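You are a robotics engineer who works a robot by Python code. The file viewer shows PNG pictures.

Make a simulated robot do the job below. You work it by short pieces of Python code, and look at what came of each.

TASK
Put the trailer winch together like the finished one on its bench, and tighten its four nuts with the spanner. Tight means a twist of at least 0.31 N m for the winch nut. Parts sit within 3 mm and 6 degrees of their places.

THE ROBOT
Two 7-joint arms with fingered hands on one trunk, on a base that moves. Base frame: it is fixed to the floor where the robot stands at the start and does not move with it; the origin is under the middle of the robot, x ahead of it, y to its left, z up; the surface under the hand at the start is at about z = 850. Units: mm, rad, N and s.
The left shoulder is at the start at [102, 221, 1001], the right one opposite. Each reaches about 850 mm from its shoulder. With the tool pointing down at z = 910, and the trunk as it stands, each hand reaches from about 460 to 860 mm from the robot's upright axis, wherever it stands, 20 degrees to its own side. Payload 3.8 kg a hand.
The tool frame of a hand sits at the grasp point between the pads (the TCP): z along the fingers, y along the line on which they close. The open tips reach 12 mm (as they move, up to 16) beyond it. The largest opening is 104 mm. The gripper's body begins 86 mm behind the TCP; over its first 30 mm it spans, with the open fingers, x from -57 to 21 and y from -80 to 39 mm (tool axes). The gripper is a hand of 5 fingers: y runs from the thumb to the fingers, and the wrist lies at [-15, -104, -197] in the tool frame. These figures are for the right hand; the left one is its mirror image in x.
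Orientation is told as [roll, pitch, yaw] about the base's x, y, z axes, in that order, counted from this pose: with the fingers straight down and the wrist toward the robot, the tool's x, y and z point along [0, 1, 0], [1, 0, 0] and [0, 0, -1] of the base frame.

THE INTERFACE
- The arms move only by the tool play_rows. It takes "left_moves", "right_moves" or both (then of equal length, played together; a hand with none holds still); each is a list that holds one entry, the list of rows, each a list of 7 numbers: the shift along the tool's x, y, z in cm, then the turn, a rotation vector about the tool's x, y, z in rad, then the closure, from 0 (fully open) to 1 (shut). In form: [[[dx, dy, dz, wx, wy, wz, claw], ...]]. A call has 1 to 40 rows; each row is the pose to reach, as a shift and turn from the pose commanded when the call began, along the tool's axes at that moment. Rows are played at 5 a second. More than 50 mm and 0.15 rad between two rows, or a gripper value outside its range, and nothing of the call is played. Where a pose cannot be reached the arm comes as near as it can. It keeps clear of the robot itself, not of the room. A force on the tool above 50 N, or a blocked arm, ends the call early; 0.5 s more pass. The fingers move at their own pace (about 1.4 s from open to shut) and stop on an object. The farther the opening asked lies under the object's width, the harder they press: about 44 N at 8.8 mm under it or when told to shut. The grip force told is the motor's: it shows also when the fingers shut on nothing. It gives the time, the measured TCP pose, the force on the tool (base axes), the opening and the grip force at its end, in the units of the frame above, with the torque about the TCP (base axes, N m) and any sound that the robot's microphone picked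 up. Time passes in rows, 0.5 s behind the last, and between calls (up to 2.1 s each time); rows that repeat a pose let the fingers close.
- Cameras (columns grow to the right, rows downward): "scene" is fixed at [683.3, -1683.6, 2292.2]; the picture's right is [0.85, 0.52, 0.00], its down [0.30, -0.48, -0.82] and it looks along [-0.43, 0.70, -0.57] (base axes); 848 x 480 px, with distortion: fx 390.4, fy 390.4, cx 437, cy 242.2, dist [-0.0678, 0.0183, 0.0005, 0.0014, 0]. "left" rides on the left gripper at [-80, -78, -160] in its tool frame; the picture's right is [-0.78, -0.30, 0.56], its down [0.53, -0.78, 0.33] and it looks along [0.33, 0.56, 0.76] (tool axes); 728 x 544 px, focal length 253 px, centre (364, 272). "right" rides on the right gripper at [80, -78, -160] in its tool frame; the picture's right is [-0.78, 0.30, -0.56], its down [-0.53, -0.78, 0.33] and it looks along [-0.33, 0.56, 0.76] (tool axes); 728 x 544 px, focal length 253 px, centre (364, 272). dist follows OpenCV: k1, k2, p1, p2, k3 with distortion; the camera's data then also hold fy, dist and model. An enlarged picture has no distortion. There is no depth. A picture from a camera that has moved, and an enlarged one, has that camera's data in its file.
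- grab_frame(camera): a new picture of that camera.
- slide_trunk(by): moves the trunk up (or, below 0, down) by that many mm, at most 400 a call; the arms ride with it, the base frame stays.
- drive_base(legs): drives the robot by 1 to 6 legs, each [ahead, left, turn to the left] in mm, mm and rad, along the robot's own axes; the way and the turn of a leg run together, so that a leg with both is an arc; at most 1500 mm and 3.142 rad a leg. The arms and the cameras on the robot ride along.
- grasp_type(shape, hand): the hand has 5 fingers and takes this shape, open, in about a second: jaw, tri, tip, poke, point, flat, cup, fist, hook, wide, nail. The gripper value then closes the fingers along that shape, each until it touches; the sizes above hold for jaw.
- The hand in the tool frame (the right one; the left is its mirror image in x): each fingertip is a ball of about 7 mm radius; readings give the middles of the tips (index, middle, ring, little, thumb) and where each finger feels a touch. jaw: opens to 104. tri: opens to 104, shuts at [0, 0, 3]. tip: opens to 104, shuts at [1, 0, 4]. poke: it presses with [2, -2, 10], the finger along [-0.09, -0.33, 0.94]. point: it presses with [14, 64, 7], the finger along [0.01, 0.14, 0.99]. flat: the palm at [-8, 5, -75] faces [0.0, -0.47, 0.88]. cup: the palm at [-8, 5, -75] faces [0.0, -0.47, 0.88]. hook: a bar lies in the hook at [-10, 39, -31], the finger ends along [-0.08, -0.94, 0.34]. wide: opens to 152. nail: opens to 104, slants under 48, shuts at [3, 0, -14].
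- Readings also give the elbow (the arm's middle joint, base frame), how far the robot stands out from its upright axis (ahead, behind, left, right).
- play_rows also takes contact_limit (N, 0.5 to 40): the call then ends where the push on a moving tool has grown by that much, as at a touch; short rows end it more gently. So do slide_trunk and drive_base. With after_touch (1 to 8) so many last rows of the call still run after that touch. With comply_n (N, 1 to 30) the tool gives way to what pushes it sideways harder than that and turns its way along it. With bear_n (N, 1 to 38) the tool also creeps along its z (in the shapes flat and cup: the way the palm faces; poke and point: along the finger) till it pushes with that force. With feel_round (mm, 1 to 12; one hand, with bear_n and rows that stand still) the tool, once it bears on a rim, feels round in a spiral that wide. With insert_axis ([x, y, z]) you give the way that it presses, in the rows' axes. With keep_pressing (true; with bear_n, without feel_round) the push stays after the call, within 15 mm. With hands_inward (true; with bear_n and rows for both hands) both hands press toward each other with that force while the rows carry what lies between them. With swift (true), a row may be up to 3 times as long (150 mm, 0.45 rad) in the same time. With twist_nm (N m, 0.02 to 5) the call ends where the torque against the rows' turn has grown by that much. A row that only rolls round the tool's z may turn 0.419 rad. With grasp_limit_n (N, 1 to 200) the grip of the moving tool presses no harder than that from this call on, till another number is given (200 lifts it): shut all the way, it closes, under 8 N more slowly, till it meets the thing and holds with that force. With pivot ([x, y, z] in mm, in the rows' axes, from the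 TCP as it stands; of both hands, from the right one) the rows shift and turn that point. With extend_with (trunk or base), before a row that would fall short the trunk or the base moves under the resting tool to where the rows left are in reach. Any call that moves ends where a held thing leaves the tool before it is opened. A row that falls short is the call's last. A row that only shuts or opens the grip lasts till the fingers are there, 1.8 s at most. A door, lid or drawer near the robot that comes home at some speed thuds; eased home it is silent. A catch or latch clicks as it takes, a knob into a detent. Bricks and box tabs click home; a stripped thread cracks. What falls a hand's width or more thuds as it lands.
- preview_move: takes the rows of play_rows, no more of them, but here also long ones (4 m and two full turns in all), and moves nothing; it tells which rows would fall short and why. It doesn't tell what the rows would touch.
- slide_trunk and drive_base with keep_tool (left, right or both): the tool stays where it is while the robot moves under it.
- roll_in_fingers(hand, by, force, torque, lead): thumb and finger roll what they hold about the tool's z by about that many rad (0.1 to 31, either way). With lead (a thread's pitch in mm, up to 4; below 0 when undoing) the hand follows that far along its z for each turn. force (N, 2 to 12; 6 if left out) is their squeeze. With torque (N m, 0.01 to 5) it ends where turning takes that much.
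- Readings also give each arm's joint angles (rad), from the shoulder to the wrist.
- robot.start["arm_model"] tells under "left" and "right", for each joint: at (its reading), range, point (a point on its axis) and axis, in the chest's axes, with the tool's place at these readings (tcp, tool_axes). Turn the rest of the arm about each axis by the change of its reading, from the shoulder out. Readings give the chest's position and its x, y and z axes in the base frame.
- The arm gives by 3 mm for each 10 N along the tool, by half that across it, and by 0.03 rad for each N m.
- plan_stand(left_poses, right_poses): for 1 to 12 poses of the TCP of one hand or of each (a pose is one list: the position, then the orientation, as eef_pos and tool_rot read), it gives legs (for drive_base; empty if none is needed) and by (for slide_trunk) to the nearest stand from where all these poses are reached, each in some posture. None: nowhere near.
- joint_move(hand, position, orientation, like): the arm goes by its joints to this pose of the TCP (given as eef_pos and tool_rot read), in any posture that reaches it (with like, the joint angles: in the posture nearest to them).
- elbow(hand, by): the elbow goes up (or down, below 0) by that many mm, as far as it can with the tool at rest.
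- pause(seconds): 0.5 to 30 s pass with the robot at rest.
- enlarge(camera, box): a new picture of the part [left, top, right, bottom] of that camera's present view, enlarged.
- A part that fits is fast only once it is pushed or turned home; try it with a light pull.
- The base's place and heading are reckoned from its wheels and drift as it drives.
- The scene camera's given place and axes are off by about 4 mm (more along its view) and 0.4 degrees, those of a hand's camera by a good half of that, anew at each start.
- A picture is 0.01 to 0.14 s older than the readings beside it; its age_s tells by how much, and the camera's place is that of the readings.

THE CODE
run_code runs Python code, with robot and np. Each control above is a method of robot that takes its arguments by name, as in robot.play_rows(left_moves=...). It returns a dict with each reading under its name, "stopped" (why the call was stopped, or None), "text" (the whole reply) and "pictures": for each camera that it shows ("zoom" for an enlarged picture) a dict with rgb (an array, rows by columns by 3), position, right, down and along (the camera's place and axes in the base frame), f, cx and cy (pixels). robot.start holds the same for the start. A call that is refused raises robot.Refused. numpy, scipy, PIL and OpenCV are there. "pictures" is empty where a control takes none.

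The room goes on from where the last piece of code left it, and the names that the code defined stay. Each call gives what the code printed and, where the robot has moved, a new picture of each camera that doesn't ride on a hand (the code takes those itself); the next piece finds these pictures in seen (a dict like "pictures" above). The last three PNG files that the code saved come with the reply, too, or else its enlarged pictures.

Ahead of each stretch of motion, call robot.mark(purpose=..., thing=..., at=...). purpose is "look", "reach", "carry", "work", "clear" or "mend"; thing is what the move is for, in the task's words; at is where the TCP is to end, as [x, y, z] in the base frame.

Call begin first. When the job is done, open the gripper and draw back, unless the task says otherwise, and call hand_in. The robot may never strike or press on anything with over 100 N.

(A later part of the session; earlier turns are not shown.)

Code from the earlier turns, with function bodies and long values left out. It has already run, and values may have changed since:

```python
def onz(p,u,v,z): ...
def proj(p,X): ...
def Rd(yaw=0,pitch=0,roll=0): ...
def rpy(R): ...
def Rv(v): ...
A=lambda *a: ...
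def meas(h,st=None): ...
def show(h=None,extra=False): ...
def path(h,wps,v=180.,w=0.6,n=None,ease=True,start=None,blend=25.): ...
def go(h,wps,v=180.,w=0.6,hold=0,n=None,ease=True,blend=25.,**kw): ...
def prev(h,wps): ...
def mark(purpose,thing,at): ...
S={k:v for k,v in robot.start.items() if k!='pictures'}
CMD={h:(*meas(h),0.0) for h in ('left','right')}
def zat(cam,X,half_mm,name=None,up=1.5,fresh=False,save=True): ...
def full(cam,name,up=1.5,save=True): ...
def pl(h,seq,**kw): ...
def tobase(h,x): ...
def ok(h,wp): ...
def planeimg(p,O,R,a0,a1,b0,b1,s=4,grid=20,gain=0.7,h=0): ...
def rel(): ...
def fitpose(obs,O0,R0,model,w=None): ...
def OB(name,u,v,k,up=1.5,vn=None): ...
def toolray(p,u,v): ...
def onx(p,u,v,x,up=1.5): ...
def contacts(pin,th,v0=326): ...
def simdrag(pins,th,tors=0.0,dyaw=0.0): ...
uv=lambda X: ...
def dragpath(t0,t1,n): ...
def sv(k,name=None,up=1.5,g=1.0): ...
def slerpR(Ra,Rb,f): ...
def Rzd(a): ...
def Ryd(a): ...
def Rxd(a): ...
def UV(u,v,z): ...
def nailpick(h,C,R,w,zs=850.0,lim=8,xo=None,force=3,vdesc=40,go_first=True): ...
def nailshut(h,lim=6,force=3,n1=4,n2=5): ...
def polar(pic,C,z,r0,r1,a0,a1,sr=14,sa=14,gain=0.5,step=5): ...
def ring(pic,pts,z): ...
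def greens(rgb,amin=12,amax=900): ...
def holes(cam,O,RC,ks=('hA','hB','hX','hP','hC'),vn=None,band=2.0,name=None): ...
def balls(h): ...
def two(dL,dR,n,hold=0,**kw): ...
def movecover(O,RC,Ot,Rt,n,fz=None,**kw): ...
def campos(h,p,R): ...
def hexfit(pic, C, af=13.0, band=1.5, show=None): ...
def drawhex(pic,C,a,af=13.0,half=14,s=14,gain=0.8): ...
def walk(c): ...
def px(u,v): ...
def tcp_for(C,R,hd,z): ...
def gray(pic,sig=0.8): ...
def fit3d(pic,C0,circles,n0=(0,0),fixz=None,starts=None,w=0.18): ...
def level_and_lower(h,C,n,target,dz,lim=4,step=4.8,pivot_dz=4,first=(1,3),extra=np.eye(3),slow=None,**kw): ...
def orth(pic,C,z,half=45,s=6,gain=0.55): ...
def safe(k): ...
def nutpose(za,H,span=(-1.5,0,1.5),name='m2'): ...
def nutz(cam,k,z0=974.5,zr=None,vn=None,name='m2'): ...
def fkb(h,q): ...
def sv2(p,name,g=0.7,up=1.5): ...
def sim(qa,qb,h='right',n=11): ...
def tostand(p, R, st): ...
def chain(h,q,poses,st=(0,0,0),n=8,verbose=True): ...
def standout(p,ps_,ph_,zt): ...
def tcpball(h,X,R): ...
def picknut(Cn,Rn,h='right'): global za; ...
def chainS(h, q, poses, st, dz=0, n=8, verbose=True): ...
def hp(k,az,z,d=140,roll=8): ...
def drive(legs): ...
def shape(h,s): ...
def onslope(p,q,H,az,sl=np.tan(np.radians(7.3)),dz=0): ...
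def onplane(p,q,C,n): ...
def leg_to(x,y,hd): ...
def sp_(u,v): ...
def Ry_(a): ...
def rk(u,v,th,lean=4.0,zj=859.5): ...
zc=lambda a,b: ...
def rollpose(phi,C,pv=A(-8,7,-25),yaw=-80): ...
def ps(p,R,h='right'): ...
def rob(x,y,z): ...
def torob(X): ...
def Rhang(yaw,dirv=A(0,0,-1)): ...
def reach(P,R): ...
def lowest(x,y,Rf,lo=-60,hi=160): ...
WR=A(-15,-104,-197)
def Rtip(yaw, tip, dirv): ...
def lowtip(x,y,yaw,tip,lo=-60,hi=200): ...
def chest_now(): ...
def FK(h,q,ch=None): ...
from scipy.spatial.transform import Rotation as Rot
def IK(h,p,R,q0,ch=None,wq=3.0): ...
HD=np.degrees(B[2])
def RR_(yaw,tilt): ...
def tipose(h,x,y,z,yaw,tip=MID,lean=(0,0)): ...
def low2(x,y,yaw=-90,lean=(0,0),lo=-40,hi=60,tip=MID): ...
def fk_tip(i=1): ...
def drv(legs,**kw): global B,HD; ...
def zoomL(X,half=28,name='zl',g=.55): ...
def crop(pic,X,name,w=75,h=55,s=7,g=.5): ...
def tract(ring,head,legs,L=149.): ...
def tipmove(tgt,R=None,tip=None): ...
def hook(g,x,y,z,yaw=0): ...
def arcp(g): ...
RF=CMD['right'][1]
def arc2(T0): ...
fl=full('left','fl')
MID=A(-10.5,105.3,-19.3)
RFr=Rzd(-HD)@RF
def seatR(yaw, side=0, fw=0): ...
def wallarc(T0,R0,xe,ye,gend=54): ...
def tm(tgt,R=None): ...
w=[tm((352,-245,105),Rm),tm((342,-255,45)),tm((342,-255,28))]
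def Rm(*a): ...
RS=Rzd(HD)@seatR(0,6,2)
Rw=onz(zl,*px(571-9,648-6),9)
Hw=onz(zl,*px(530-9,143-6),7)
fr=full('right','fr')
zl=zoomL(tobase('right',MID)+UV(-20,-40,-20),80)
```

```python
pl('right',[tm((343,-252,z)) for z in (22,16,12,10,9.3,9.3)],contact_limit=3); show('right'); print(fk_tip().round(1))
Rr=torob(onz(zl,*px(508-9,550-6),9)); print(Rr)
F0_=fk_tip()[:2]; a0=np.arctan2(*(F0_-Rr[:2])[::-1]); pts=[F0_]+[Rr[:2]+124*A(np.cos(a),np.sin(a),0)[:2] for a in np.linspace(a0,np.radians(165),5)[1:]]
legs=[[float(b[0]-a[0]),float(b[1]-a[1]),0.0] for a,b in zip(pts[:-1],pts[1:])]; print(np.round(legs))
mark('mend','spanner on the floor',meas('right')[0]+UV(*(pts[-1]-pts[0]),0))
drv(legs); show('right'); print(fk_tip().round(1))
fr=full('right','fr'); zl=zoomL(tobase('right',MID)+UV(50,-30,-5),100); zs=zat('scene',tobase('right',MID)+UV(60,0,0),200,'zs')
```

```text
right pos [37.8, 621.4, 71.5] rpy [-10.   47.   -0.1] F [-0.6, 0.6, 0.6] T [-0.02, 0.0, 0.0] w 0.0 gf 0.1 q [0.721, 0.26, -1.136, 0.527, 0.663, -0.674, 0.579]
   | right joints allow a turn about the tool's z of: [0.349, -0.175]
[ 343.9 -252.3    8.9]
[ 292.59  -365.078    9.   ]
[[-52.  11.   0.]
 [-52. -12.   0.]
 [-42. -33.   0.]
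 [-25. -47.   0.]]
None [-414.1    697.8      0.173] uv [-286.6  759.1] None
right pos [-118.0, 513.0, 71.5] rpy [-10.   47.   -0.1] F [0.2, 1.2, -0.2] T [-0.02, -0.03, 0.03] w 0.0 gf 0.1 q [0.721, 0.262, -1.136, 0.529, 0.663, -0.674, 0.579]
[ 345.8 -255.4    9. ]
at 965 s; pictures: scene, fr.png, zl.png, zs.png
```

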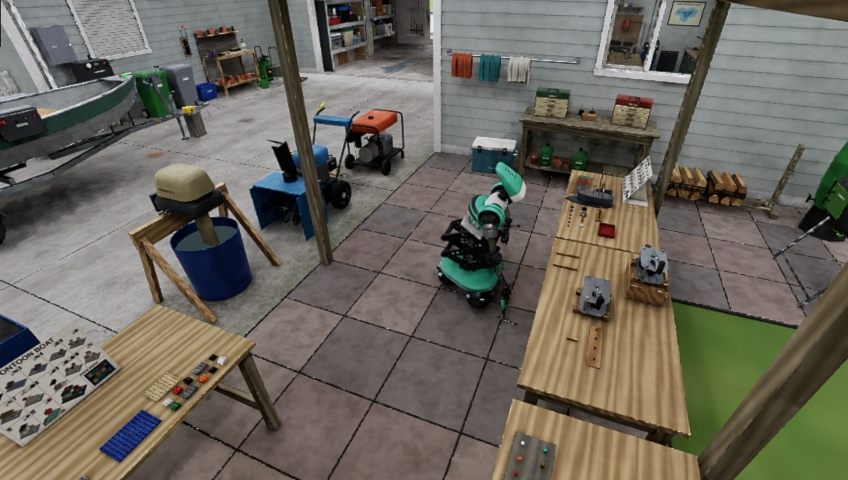

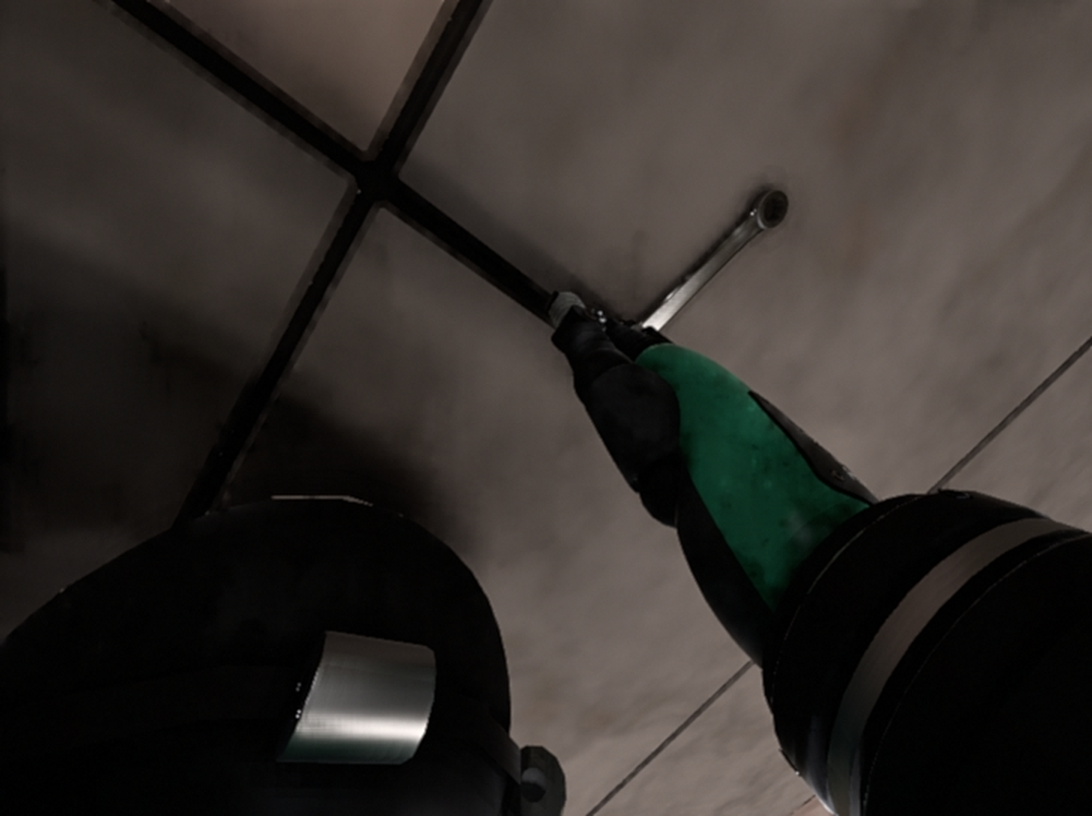

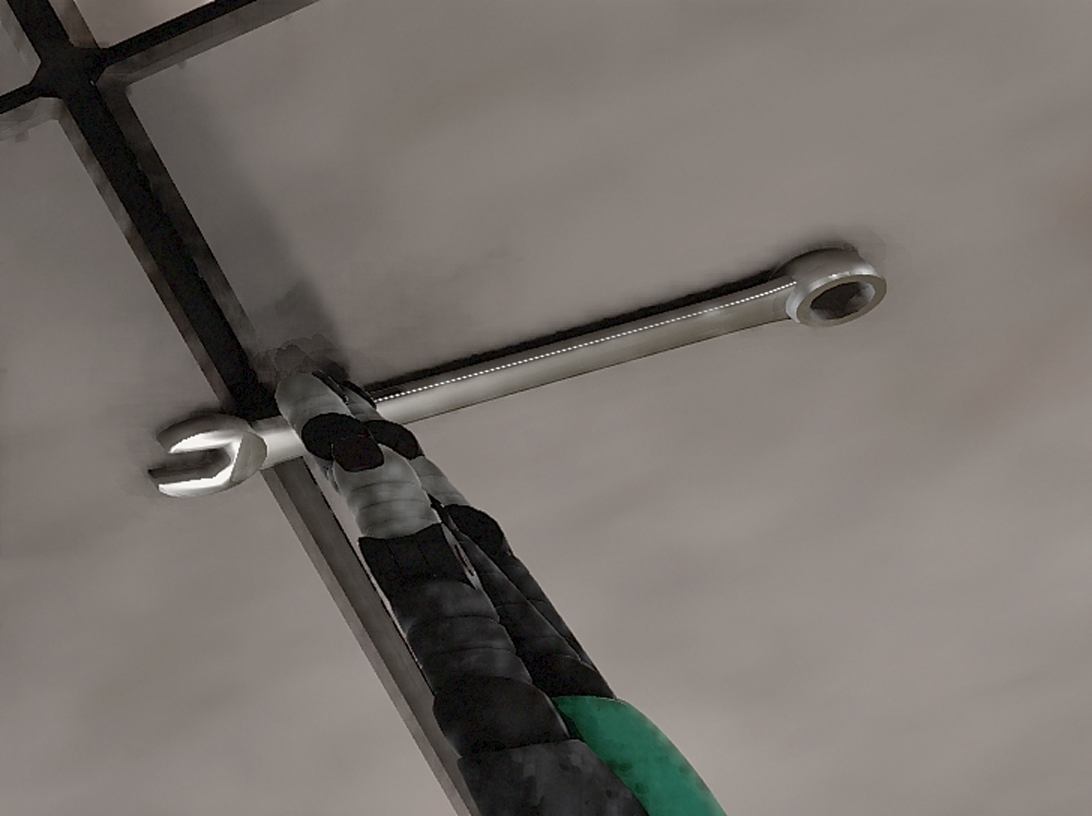

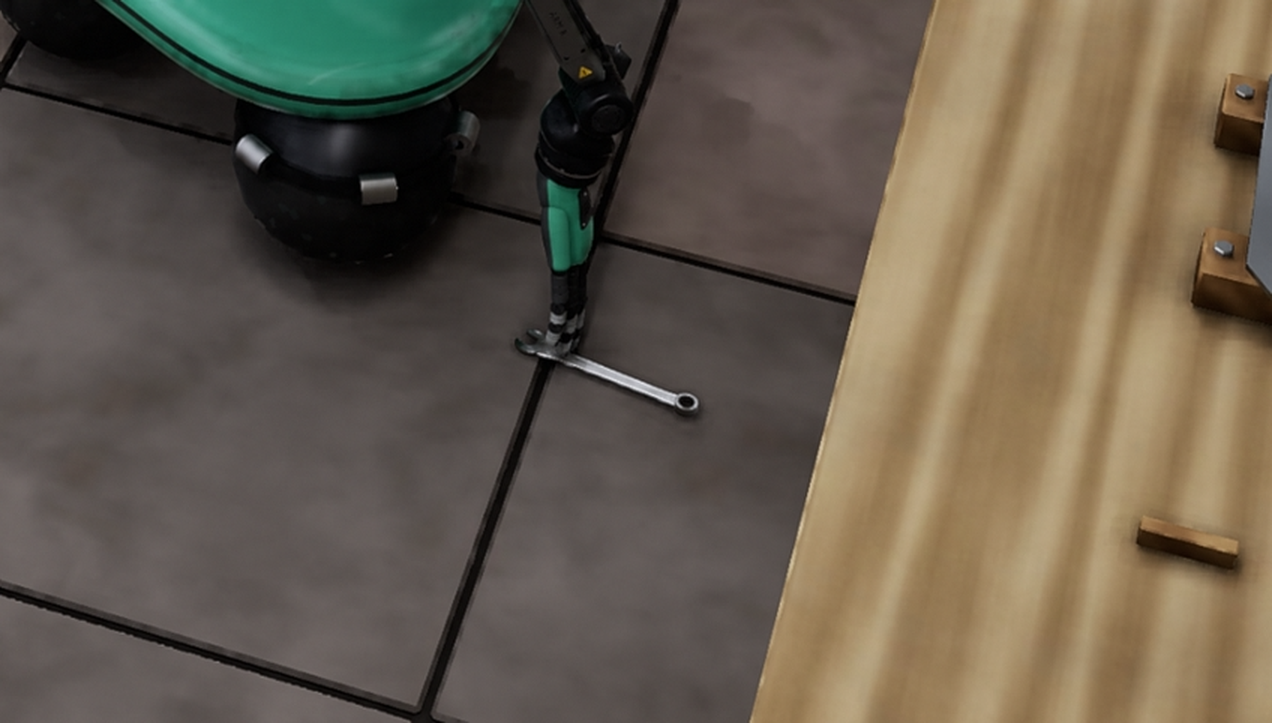

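```python
Rr_=onz(fr,*px(772,209),9); Rl=onz(zl,*px(842-9,300-6),9); Hl=onz(zl,*px(205-9,463-6),7); print(torob(Rr_).round(1),torob(Rl).round(1),torob(Hl).round(1),uv(Rl))
d=torob(Rl)-torob(Hl); print('dir',np.degrees(np.arctan2(d[1],d[0])))
Rw=(Rr_+Rl)/2
mark('mend','spanner on the floor',Rw+A(0,0,90))
pl('right',[tm((344,-252+k,z)) for k,z in ((2,13),(3,22),(3,29))])
t=torob(Rw); drv([[float(t[0]-350),float(t[1]+250),0.0]]); print(fk_tip().round(1),torob(Rw).round(1))
fr=full('right','fr'); zl=zoomL(Rw+A(0,0,10)); fl=full('left','fl')
ft=np.array(S['right_fingertips'])
for i in range(5): print(i,((proj(zl,tobase('right',ft[i]))+.5)*1.5).round())
```

```text
[ 458.  -286.9    9. ] [ 461.7 -294.     9. ] [ 312.  -261.3    7. ] [174.618 464.43 ]
dir -12.295872641980145
None [-302.3    675.7      0.172] uv [-180.4  717.9] None
[ 346.2 -247.7   30.9] [ 353.8 -249.1    9. ]
0 [517. 437.]
1 [548. 451.]
2 [583. 528.]
3 [658. 672.]
4 [585. 521.]
at 967 s; pictures: scene, fr.png, zl.png, fl.png
```

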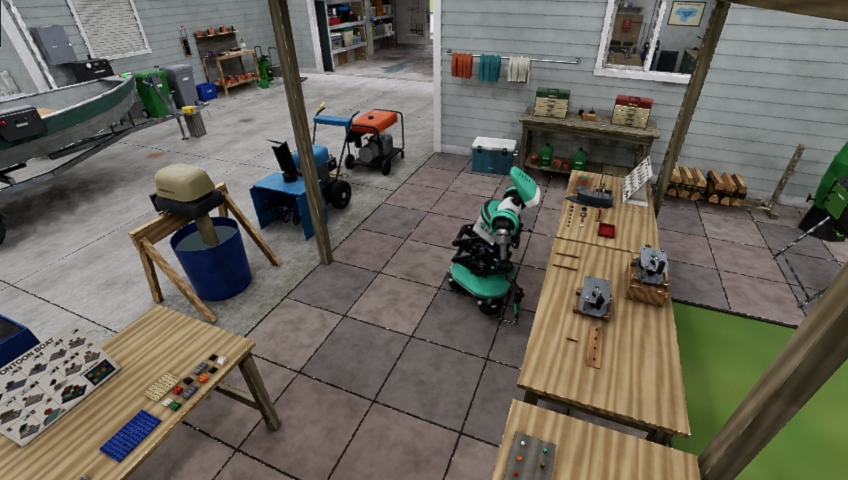

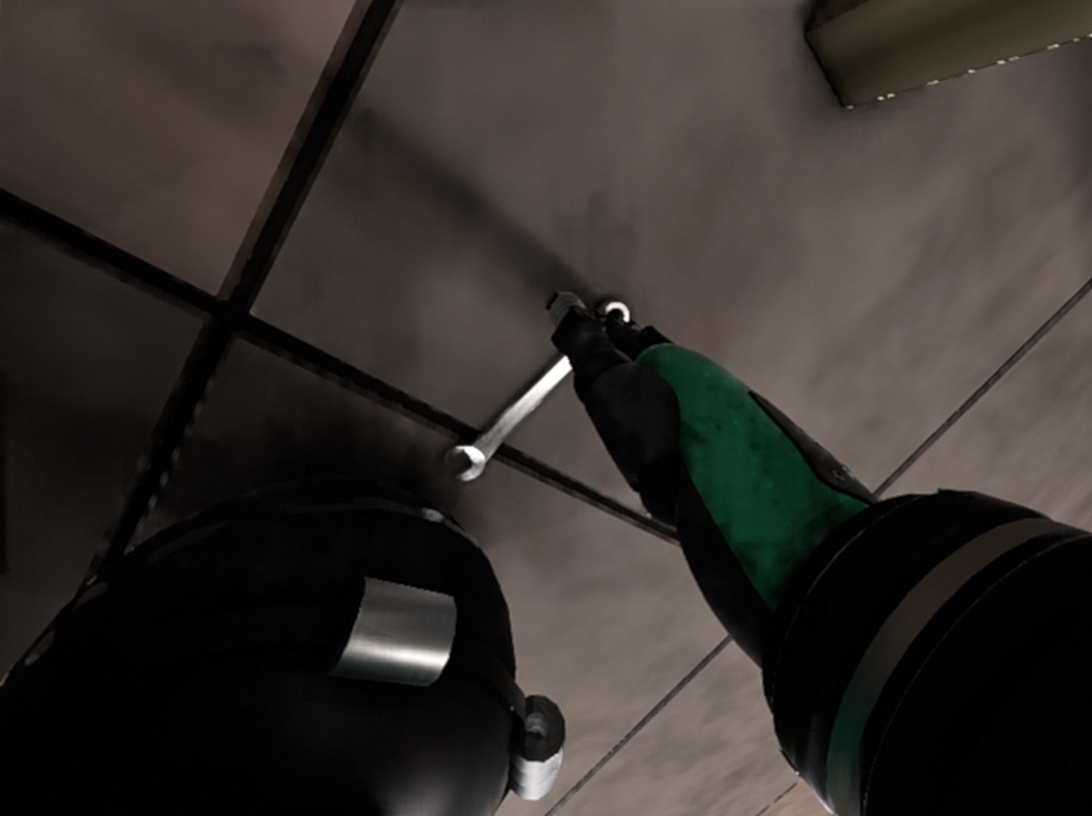

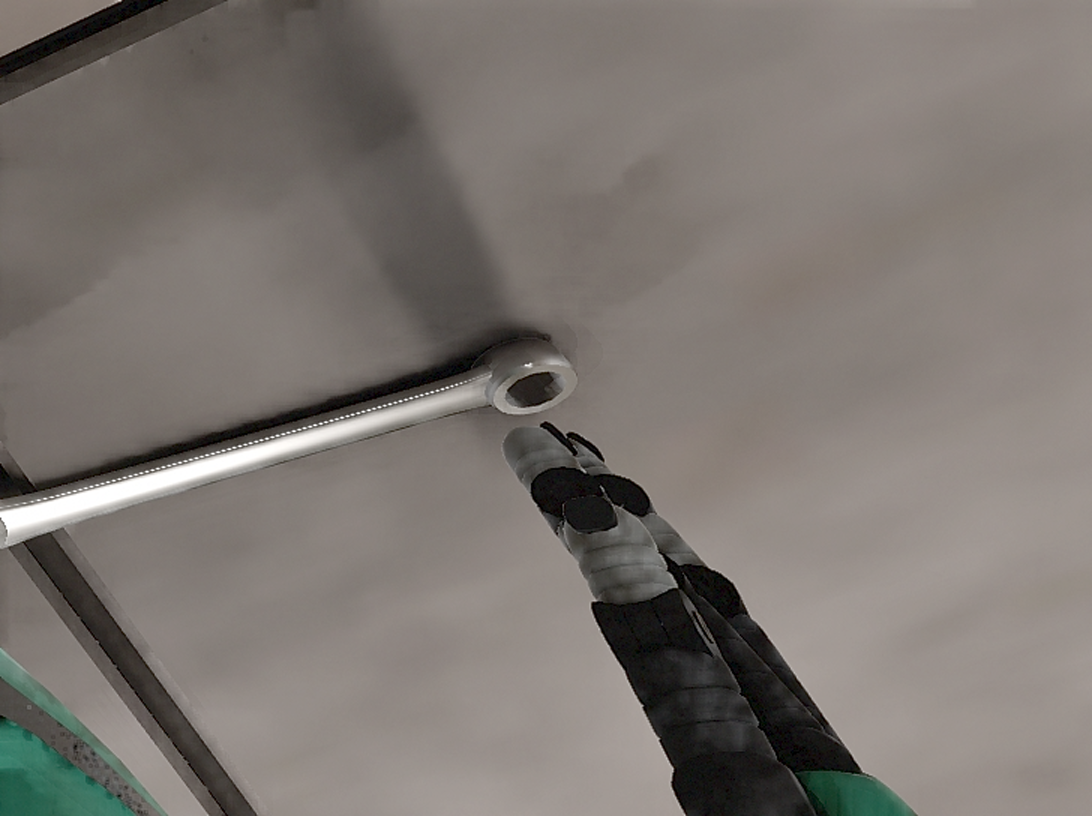

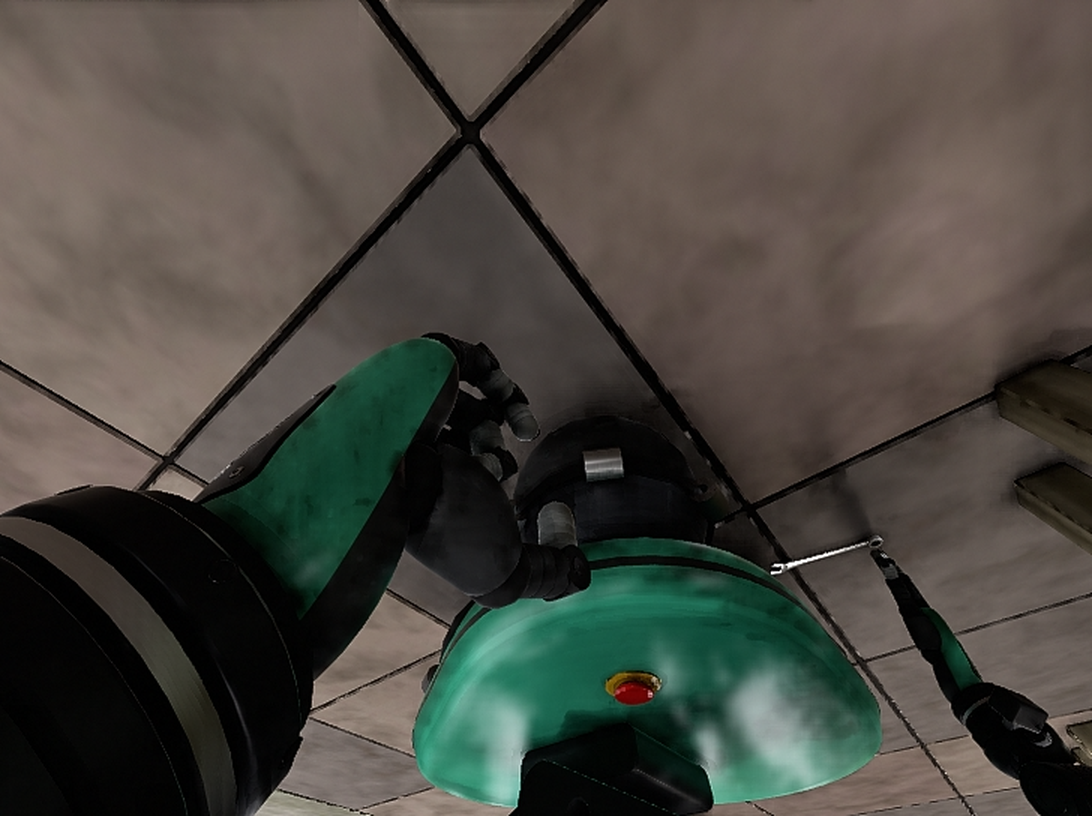

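```python
zr=zat('right',Rw,22,'zr',save=False); sv2(zr,'zr',.5)
print('right',torob(onz(fr,*px(616,313),9.5)).round(1),'left',torob(onz(zl,*px(535-12,389-16),9)).round(1))
for q in ((806,32),(847,107)): print('leg',torob(onz(fr,*px(*q),2)).round(1))
for q in ((1013,482),(1018,503)): print('legL',torob(onz(fl,*px(*q),2)).round(1))
print('head',torob(onz(fr,*px(464,462),7)).round(1))
```

```text
right [ 355.3 -247.9    9.5] left [ 354.8 -250.2    9. ]
leg [ 545.7 -243.6    2. ]
leg [ 545.9 -298.6    2. ]
legL [ 550.7 -252.6    2. ]
legL [ 551.4 -308.3    2. ]
head [ 207.7 -220.7    7. ]
at 967 s; pictures: zr.png
```

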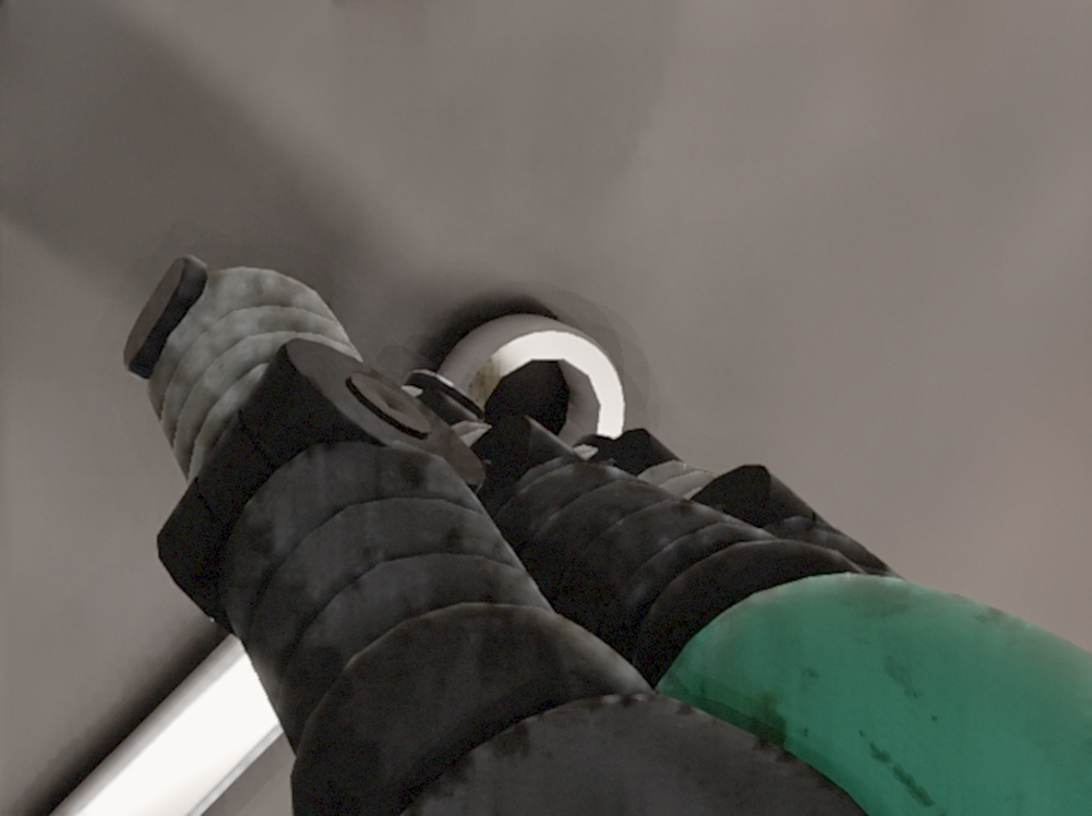

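```python
print(torob(onz(zr,*px(542,411),9.5)).round(1))
RSr=seatR(-6,5,3.5); RS=Rzd(HD)@RSr
T=(352,-248.3)
print(prev('right',[tm((*T,5.0))]).split('\n')[0])
pl('right',[tm((349,-248.3,25)),tm((*T,19)),tm((*T,17))])
pl('right',[tm((*T,17-1.0*k)) for k in range(1,9)],contact_limit=3); show('right'); print(fk_tip().round(1),S['right_fingertips'][1],'cmd',torob(CMD['right'][0]+CMD['right'][1]@MID).round(1))
if S['right_touch'] and S['right_touch'][1]: print('touch',torob(tobase('right',S['right_touch'][1])).round(1))
zl2=zat('left',rob(*T,10),28,'x',save=False); f2=crop(zl2,rob(*T,12),'zc2'); zr=zat('right',Rw,22,'zr',save=False); sv2(zr,'zr',.5)
zs=zat('scene',Rw,100,'x',save=False); crop(zs,Rw+A(0,0,15),'zc3',w=50,h=38,s=10)
```

```text
[ 353.3 -249.     9.5]
every row is in reach
STOPPED: stopped in row 4 (right hand): the force on the tool changed by as much as was asked; the commanded pose now lies on the row's line, as far along as the tool got
right pos [-0.8, 505.1, 74.9] rpy [-7.6 44.8 -3.7] F [-0.8, -0.9, 2.5] T [-0.03, -0.23, -0.03] w 0.0 gf 0.1 q [0.686, 0.309, -1.105, 0.639, 0.627, -0.668, 0.698]
   | right_touch: [-, [-14.0, 113.9, -18.4], -, -, -]
   | right joints allow a turn about the tool's z of: [0.524, -0.175]
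   | stopped in row 4 (right hand): the force on the tool changed by as much as was asked; the commanded pose now lies on the row's line, as far along as the tool got
[ 352.7 -249.3   14.9] [-11.5, 105.8, -19.1] cmd [ 352.  -248.1   15. ]
touch [ 357.5 -253.1    8.9]
at 970 s; pictures: scene, zc2.png, zr.png, zc3.png
```

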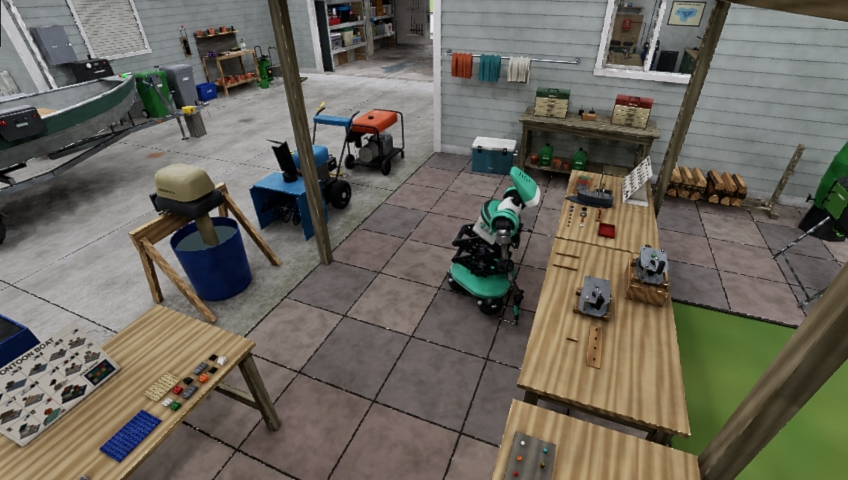

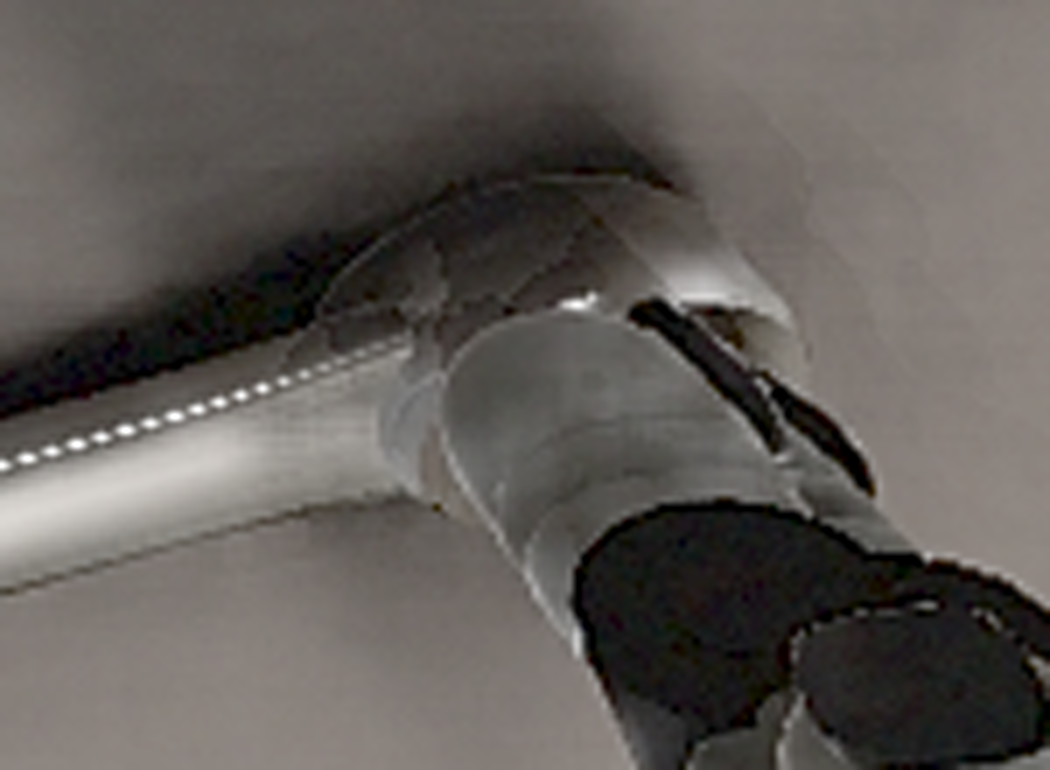

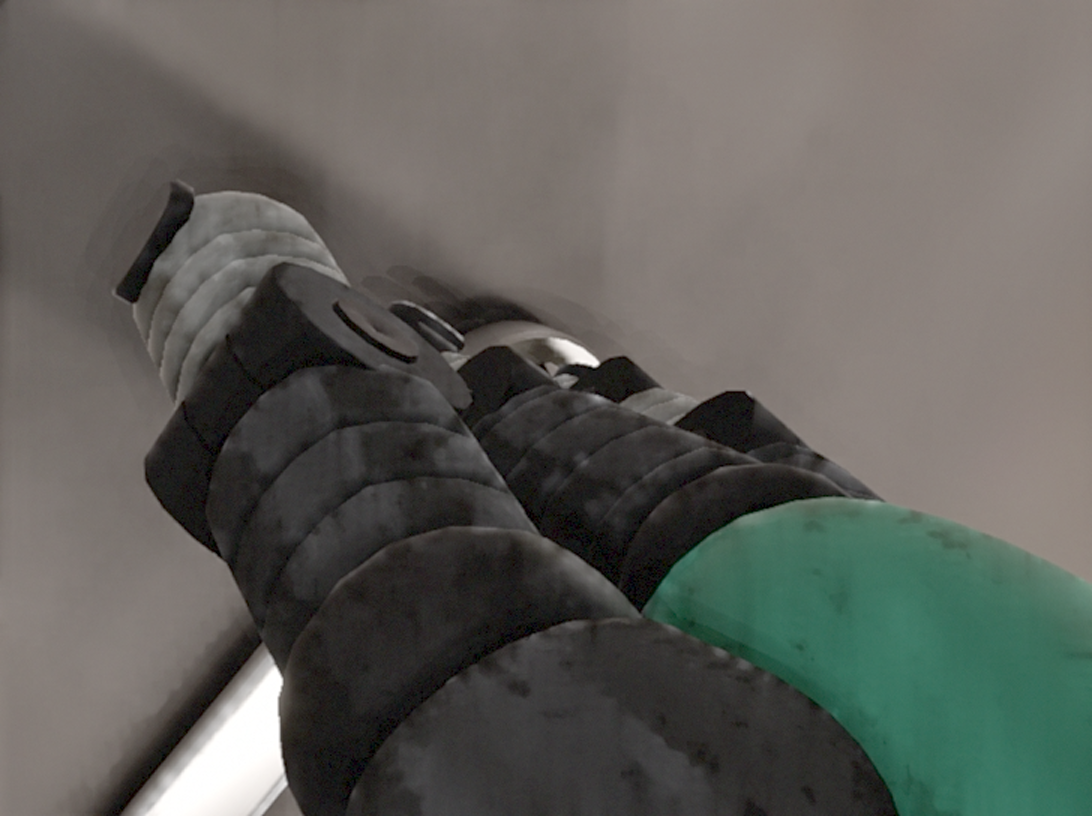

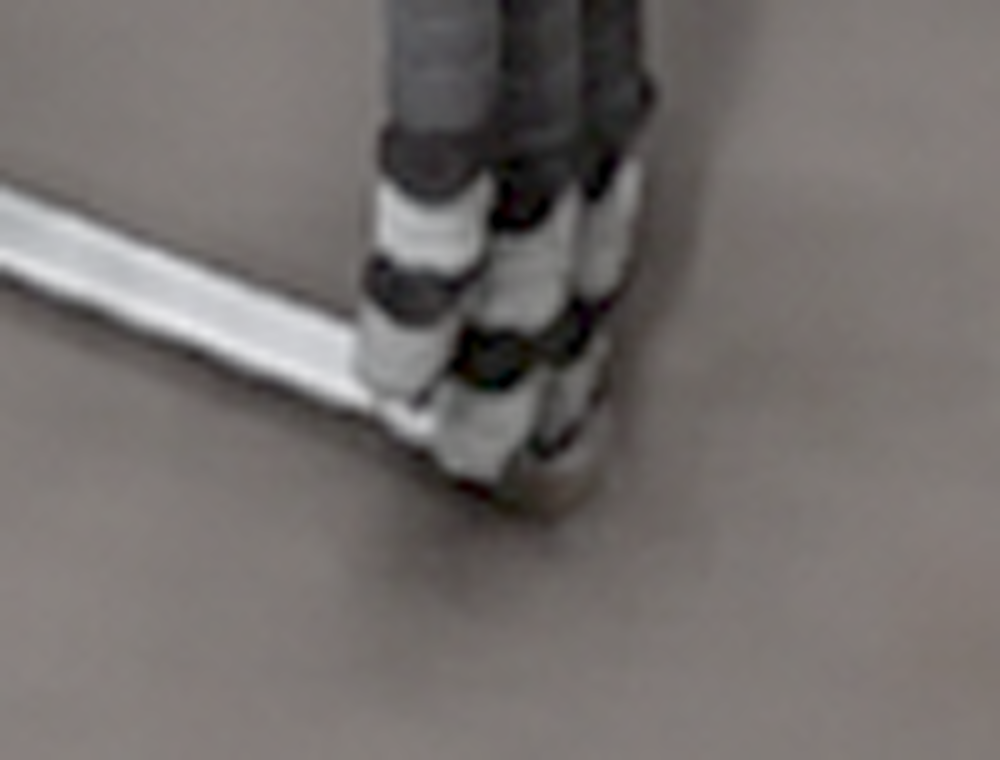

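```python
T=(349.3,-246.3)
pl('right',[tm((351,-247.6,17)),tm((*T,17)),tm((*T,16))])
pl('right',[tm((*T,16-1.0*k)) for k in range(1,8)],contact_limit=3); show('right'); print(fk_tip().round(1),S['right_fingertips'][1],'cmd',torob(CMD['right'][0]+CMD['right'][1]@MID).round(1))
if S['right_touch'] and S['right_touch'][1]: print('touch',torob(tobase('right',S['right_touch'][1])).round(1))
zl2=zat('left',rob(*T,10),28,'x',save=False); f2=crop(zl2,rob(*T,12),'zc2')
```

```text
STOPPED: stopped in row 7 (right hand): the force on the tool changed by as much as was asked; the commanded pose now lies on the row's line, as far along as the tool got
right pos [-3.7, 506.4, 69.6] rpy [-7.6 44.7 -3.8] F [0.0, -1.3, 4.3] T [-0.1, -0.29, -0.04] w 0.0 gf 0.0 q [0.696, 0.267, -1.1, 0.56, 0.637, -0.635, 0.672]
   | right_touch: [-, [-10.0, 107.0, -19.8], -, -, -]
   | right joints allow a turn about the tool's z of: [0.349, -0.175]
   | stopped in row 7 (right hand): the force on the tool changed by as much as was asked; the commanded pose now lies on the row's line, as far along as the tool got
[ 350.  -247.8    9.7] [-11.6, 105.7, -19.1] cmd [ 349.3 -246.4    9.3]
touch [ 351.7 -246.5    9.2]
at 973 s; pictures: scene, zc2.png
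```

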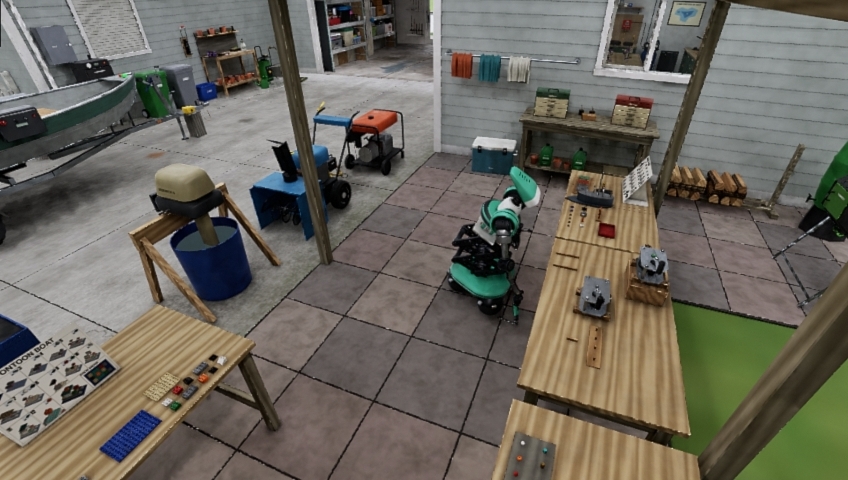

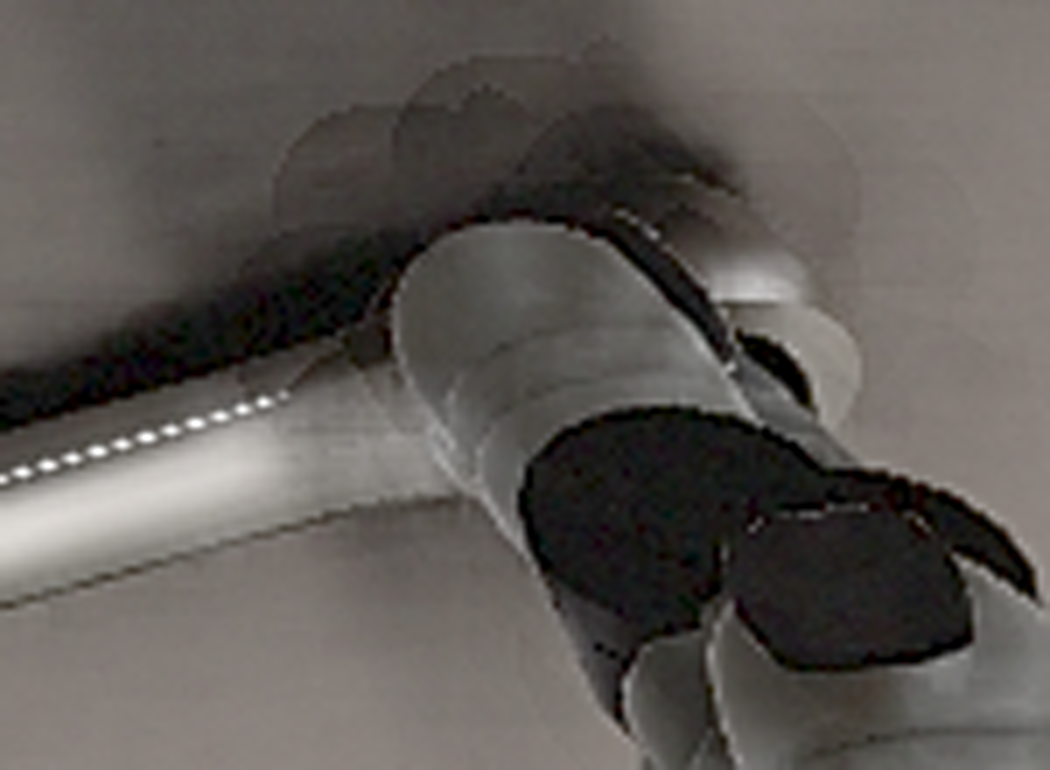

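```python
T=(349.8,-246.8)
axw=A(-np.sin(np.radians(-8)),np.cos(np.radians(-8)),0)
def wp(g,x,y,z):
    R=Rzd(HD)@Rv(-axw*np.radians(g))@RSr; return (rob(x,y,z)-R@MID,R,0.0)
xe,ye=529,-272
wa=[wp(g,T[0]+(xe-T[0])*f,T[1]+(ye-T[1])*f,8.5+158*np.sin(np.radians(gs))) for g,gs,f in ((0,1.5,0),(0,4.5,0.01),(4,9,0.07),(13,18,0.24),(25,30,0.49),(37,42,0.73),(47,52,0.91),(52,57,0.98),(54,59,1))]
print(prev('right',wa).split('\n')[0])
if ok('right',wa):
    mark('mend','spanner from the floor',wa[-1][0])
    pl('right',[tm((*T,9.3-0.5*k)) for k in range(1,9)],contact_limit=8); show('right'); print(fk_tip().round(1))
    r=pl('right',wa,swift=True); show('right'); print(fk_tip().round(1),S['right_fingertips'][1],r.get('heard'))
    X=tobase('right',MID); zl=zoomL(X+UV(-30,0,-60),110); fr=full('right','fr'); zs=zat('scene',X+UV(-60,0,-60),200,'zs')
```

```text
every row is in reach
STOPPED: stopped in row 8 (right hand): the force on the tool changed by as much as was asked; the commanded pose now lies on the row's line, as far along as the tool got
right pos [-1.6, 505.3, 65.6] rpy [-7.8 43.7 -4. ] F [-3.8, -0.1, 9.2] T [-0.12, -0.77, -0.06] w 0.0 gf 0.1 q [0.7, 0.246, -1.103, 0.518, 0.625, -0.602, 0.679]
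   | right_touch: [-, [-8.8, 107.7, -20.0], -, -, -]
   | right joints allow a turn about the tool's z of: [0.349, -0.175]
   | stopped in row 8 (right hand): the force on the tool changed by as much as was asked; the commanded pose now lies on the row's line, as far along as the tool got
[ 352.8 -248.2    8.1]
right pos [164.4, 511.8, 107.7] rpy [-3.4 -8.5 -2. ] F [-0.6, -0.8, -0.2] T [0.02, 0.0, 0.03] w 0.0 gf 0.0 q [0.55, 0.309, -0.92, 0.738, -1.257, -0.581, 2.278]
   | right joints allow a turn about the tool's z of: [1.047, -1.047]
[ 529.6 -272.   143.7] [-11.1, 106.2, -19.9] None
at 977 s; pictures: scene, zl.png, fr.png, zs.png
```

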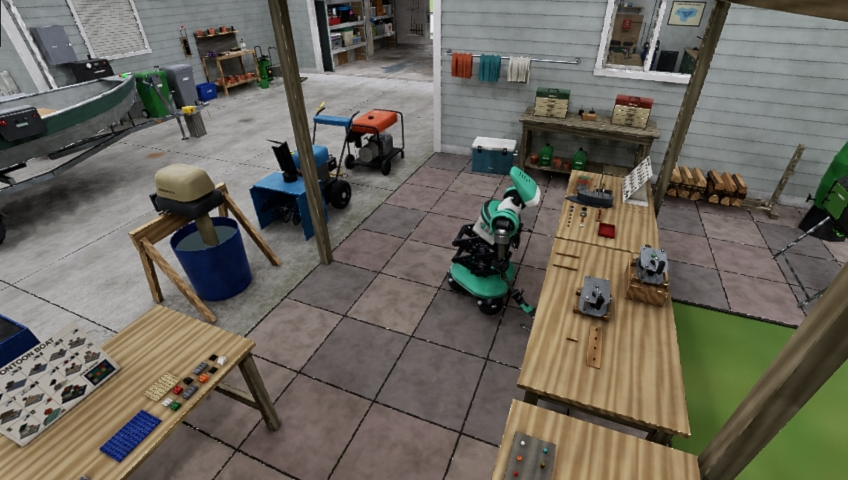

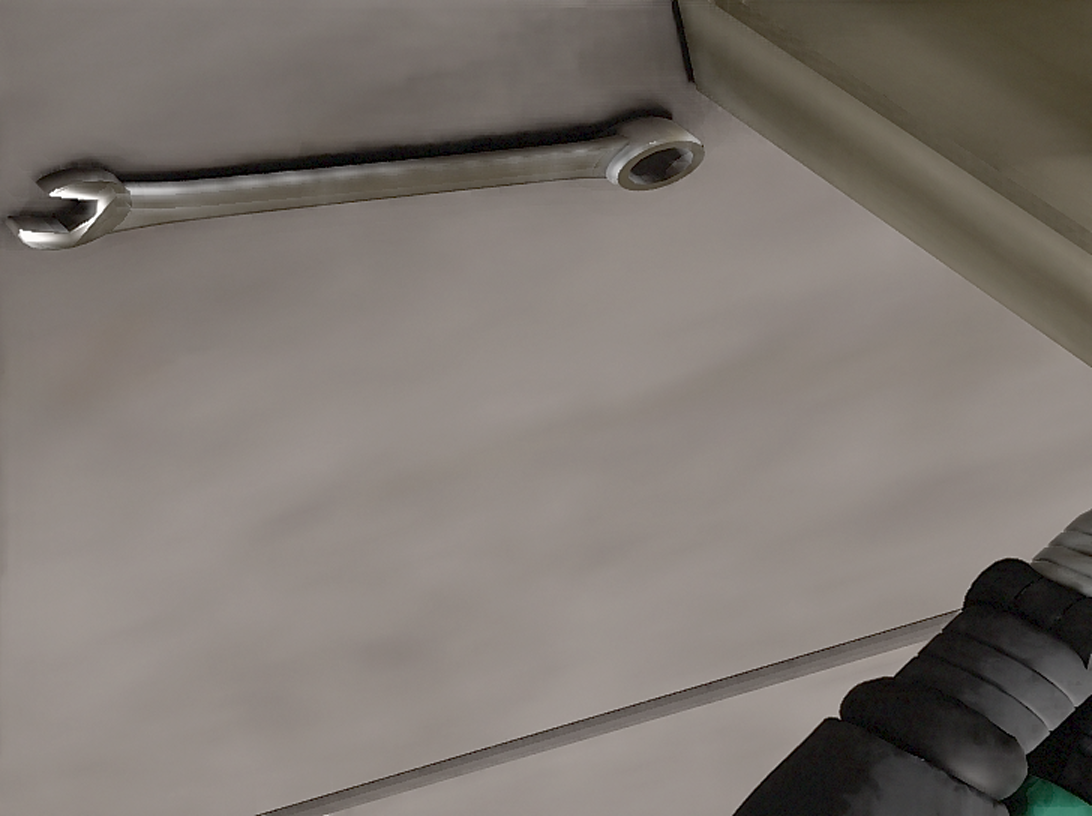

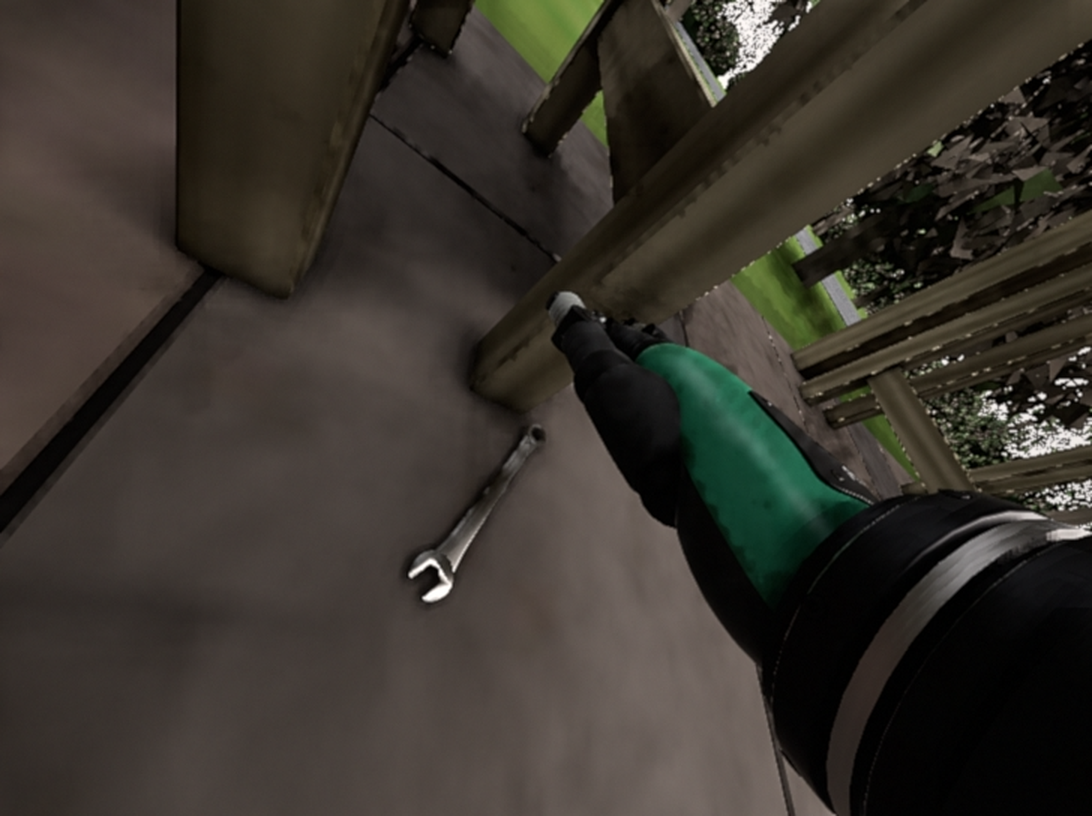

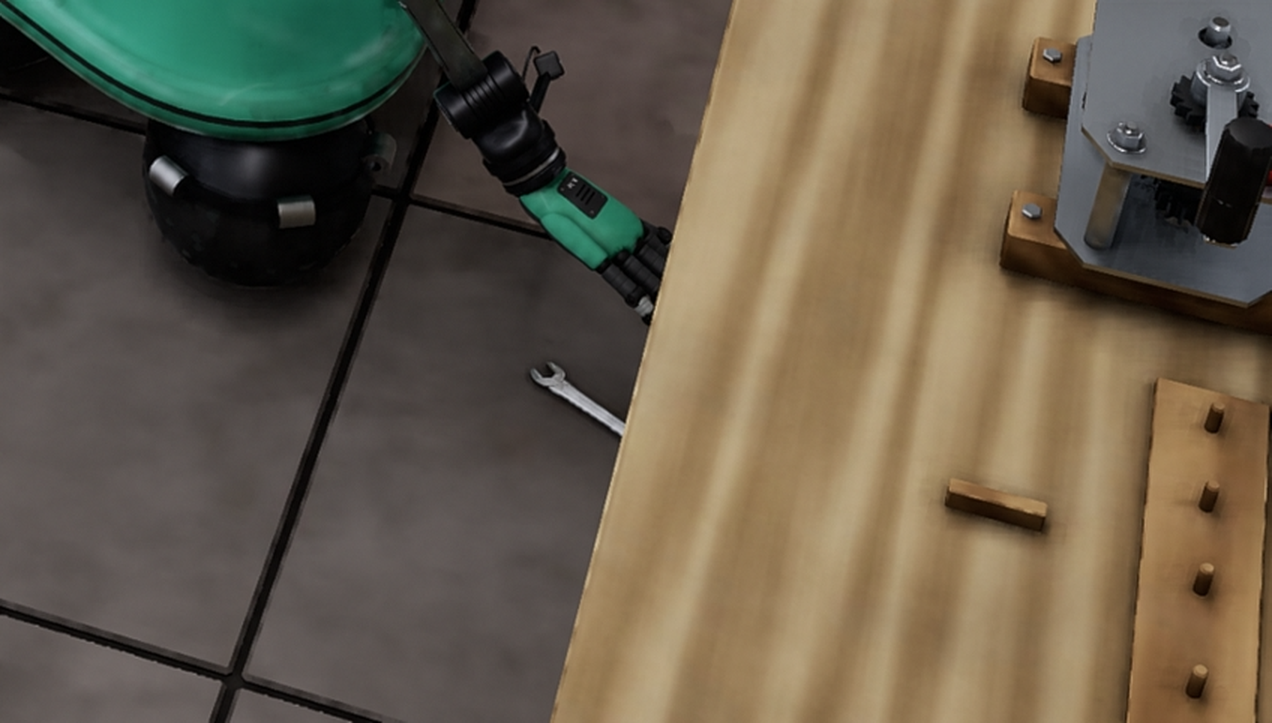

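```python
Rr_=onz(fr,*px(537,434),9.5); Hr_=onz(fr,*px(431,577),7); Rl=onz(zl,*px(662-12,166-14),9); Hl=onz(zl,*px(68-12,214-14),7)
print(torob(Rr_).round(1),torob(Rl).round(1),torob(Hr_).round(1),torob(Hl).round(1)); d=torob(Rr_)-torob(Hr_); print(np.degrees(np.arctan2(d[1],d[0])))
for q in ((472,388),(520,411),(177,245),(290,297)): print('leg',torob(onz(fr,*px(*q),2)).round(1))
zr=zat('right',rob(540,-275,100),120,'zr',save=False); sv2(zr,'zr',.5)
```

```text
[ 529.  -310.4    9.5] [ 533.5 -318.8    9. ] [ 396.6 -238.3    7. ] [ 397.6 -237.4    7. ]
-28.575265201250833
leg [ 550.  -242.6    2. ]
leg [ 550.4 -294.4    2. ]
leg [549.7 -40.2   2. ]
leg [551.9 -99.9   2. ]
at 977 s; pictures: zr.png
```

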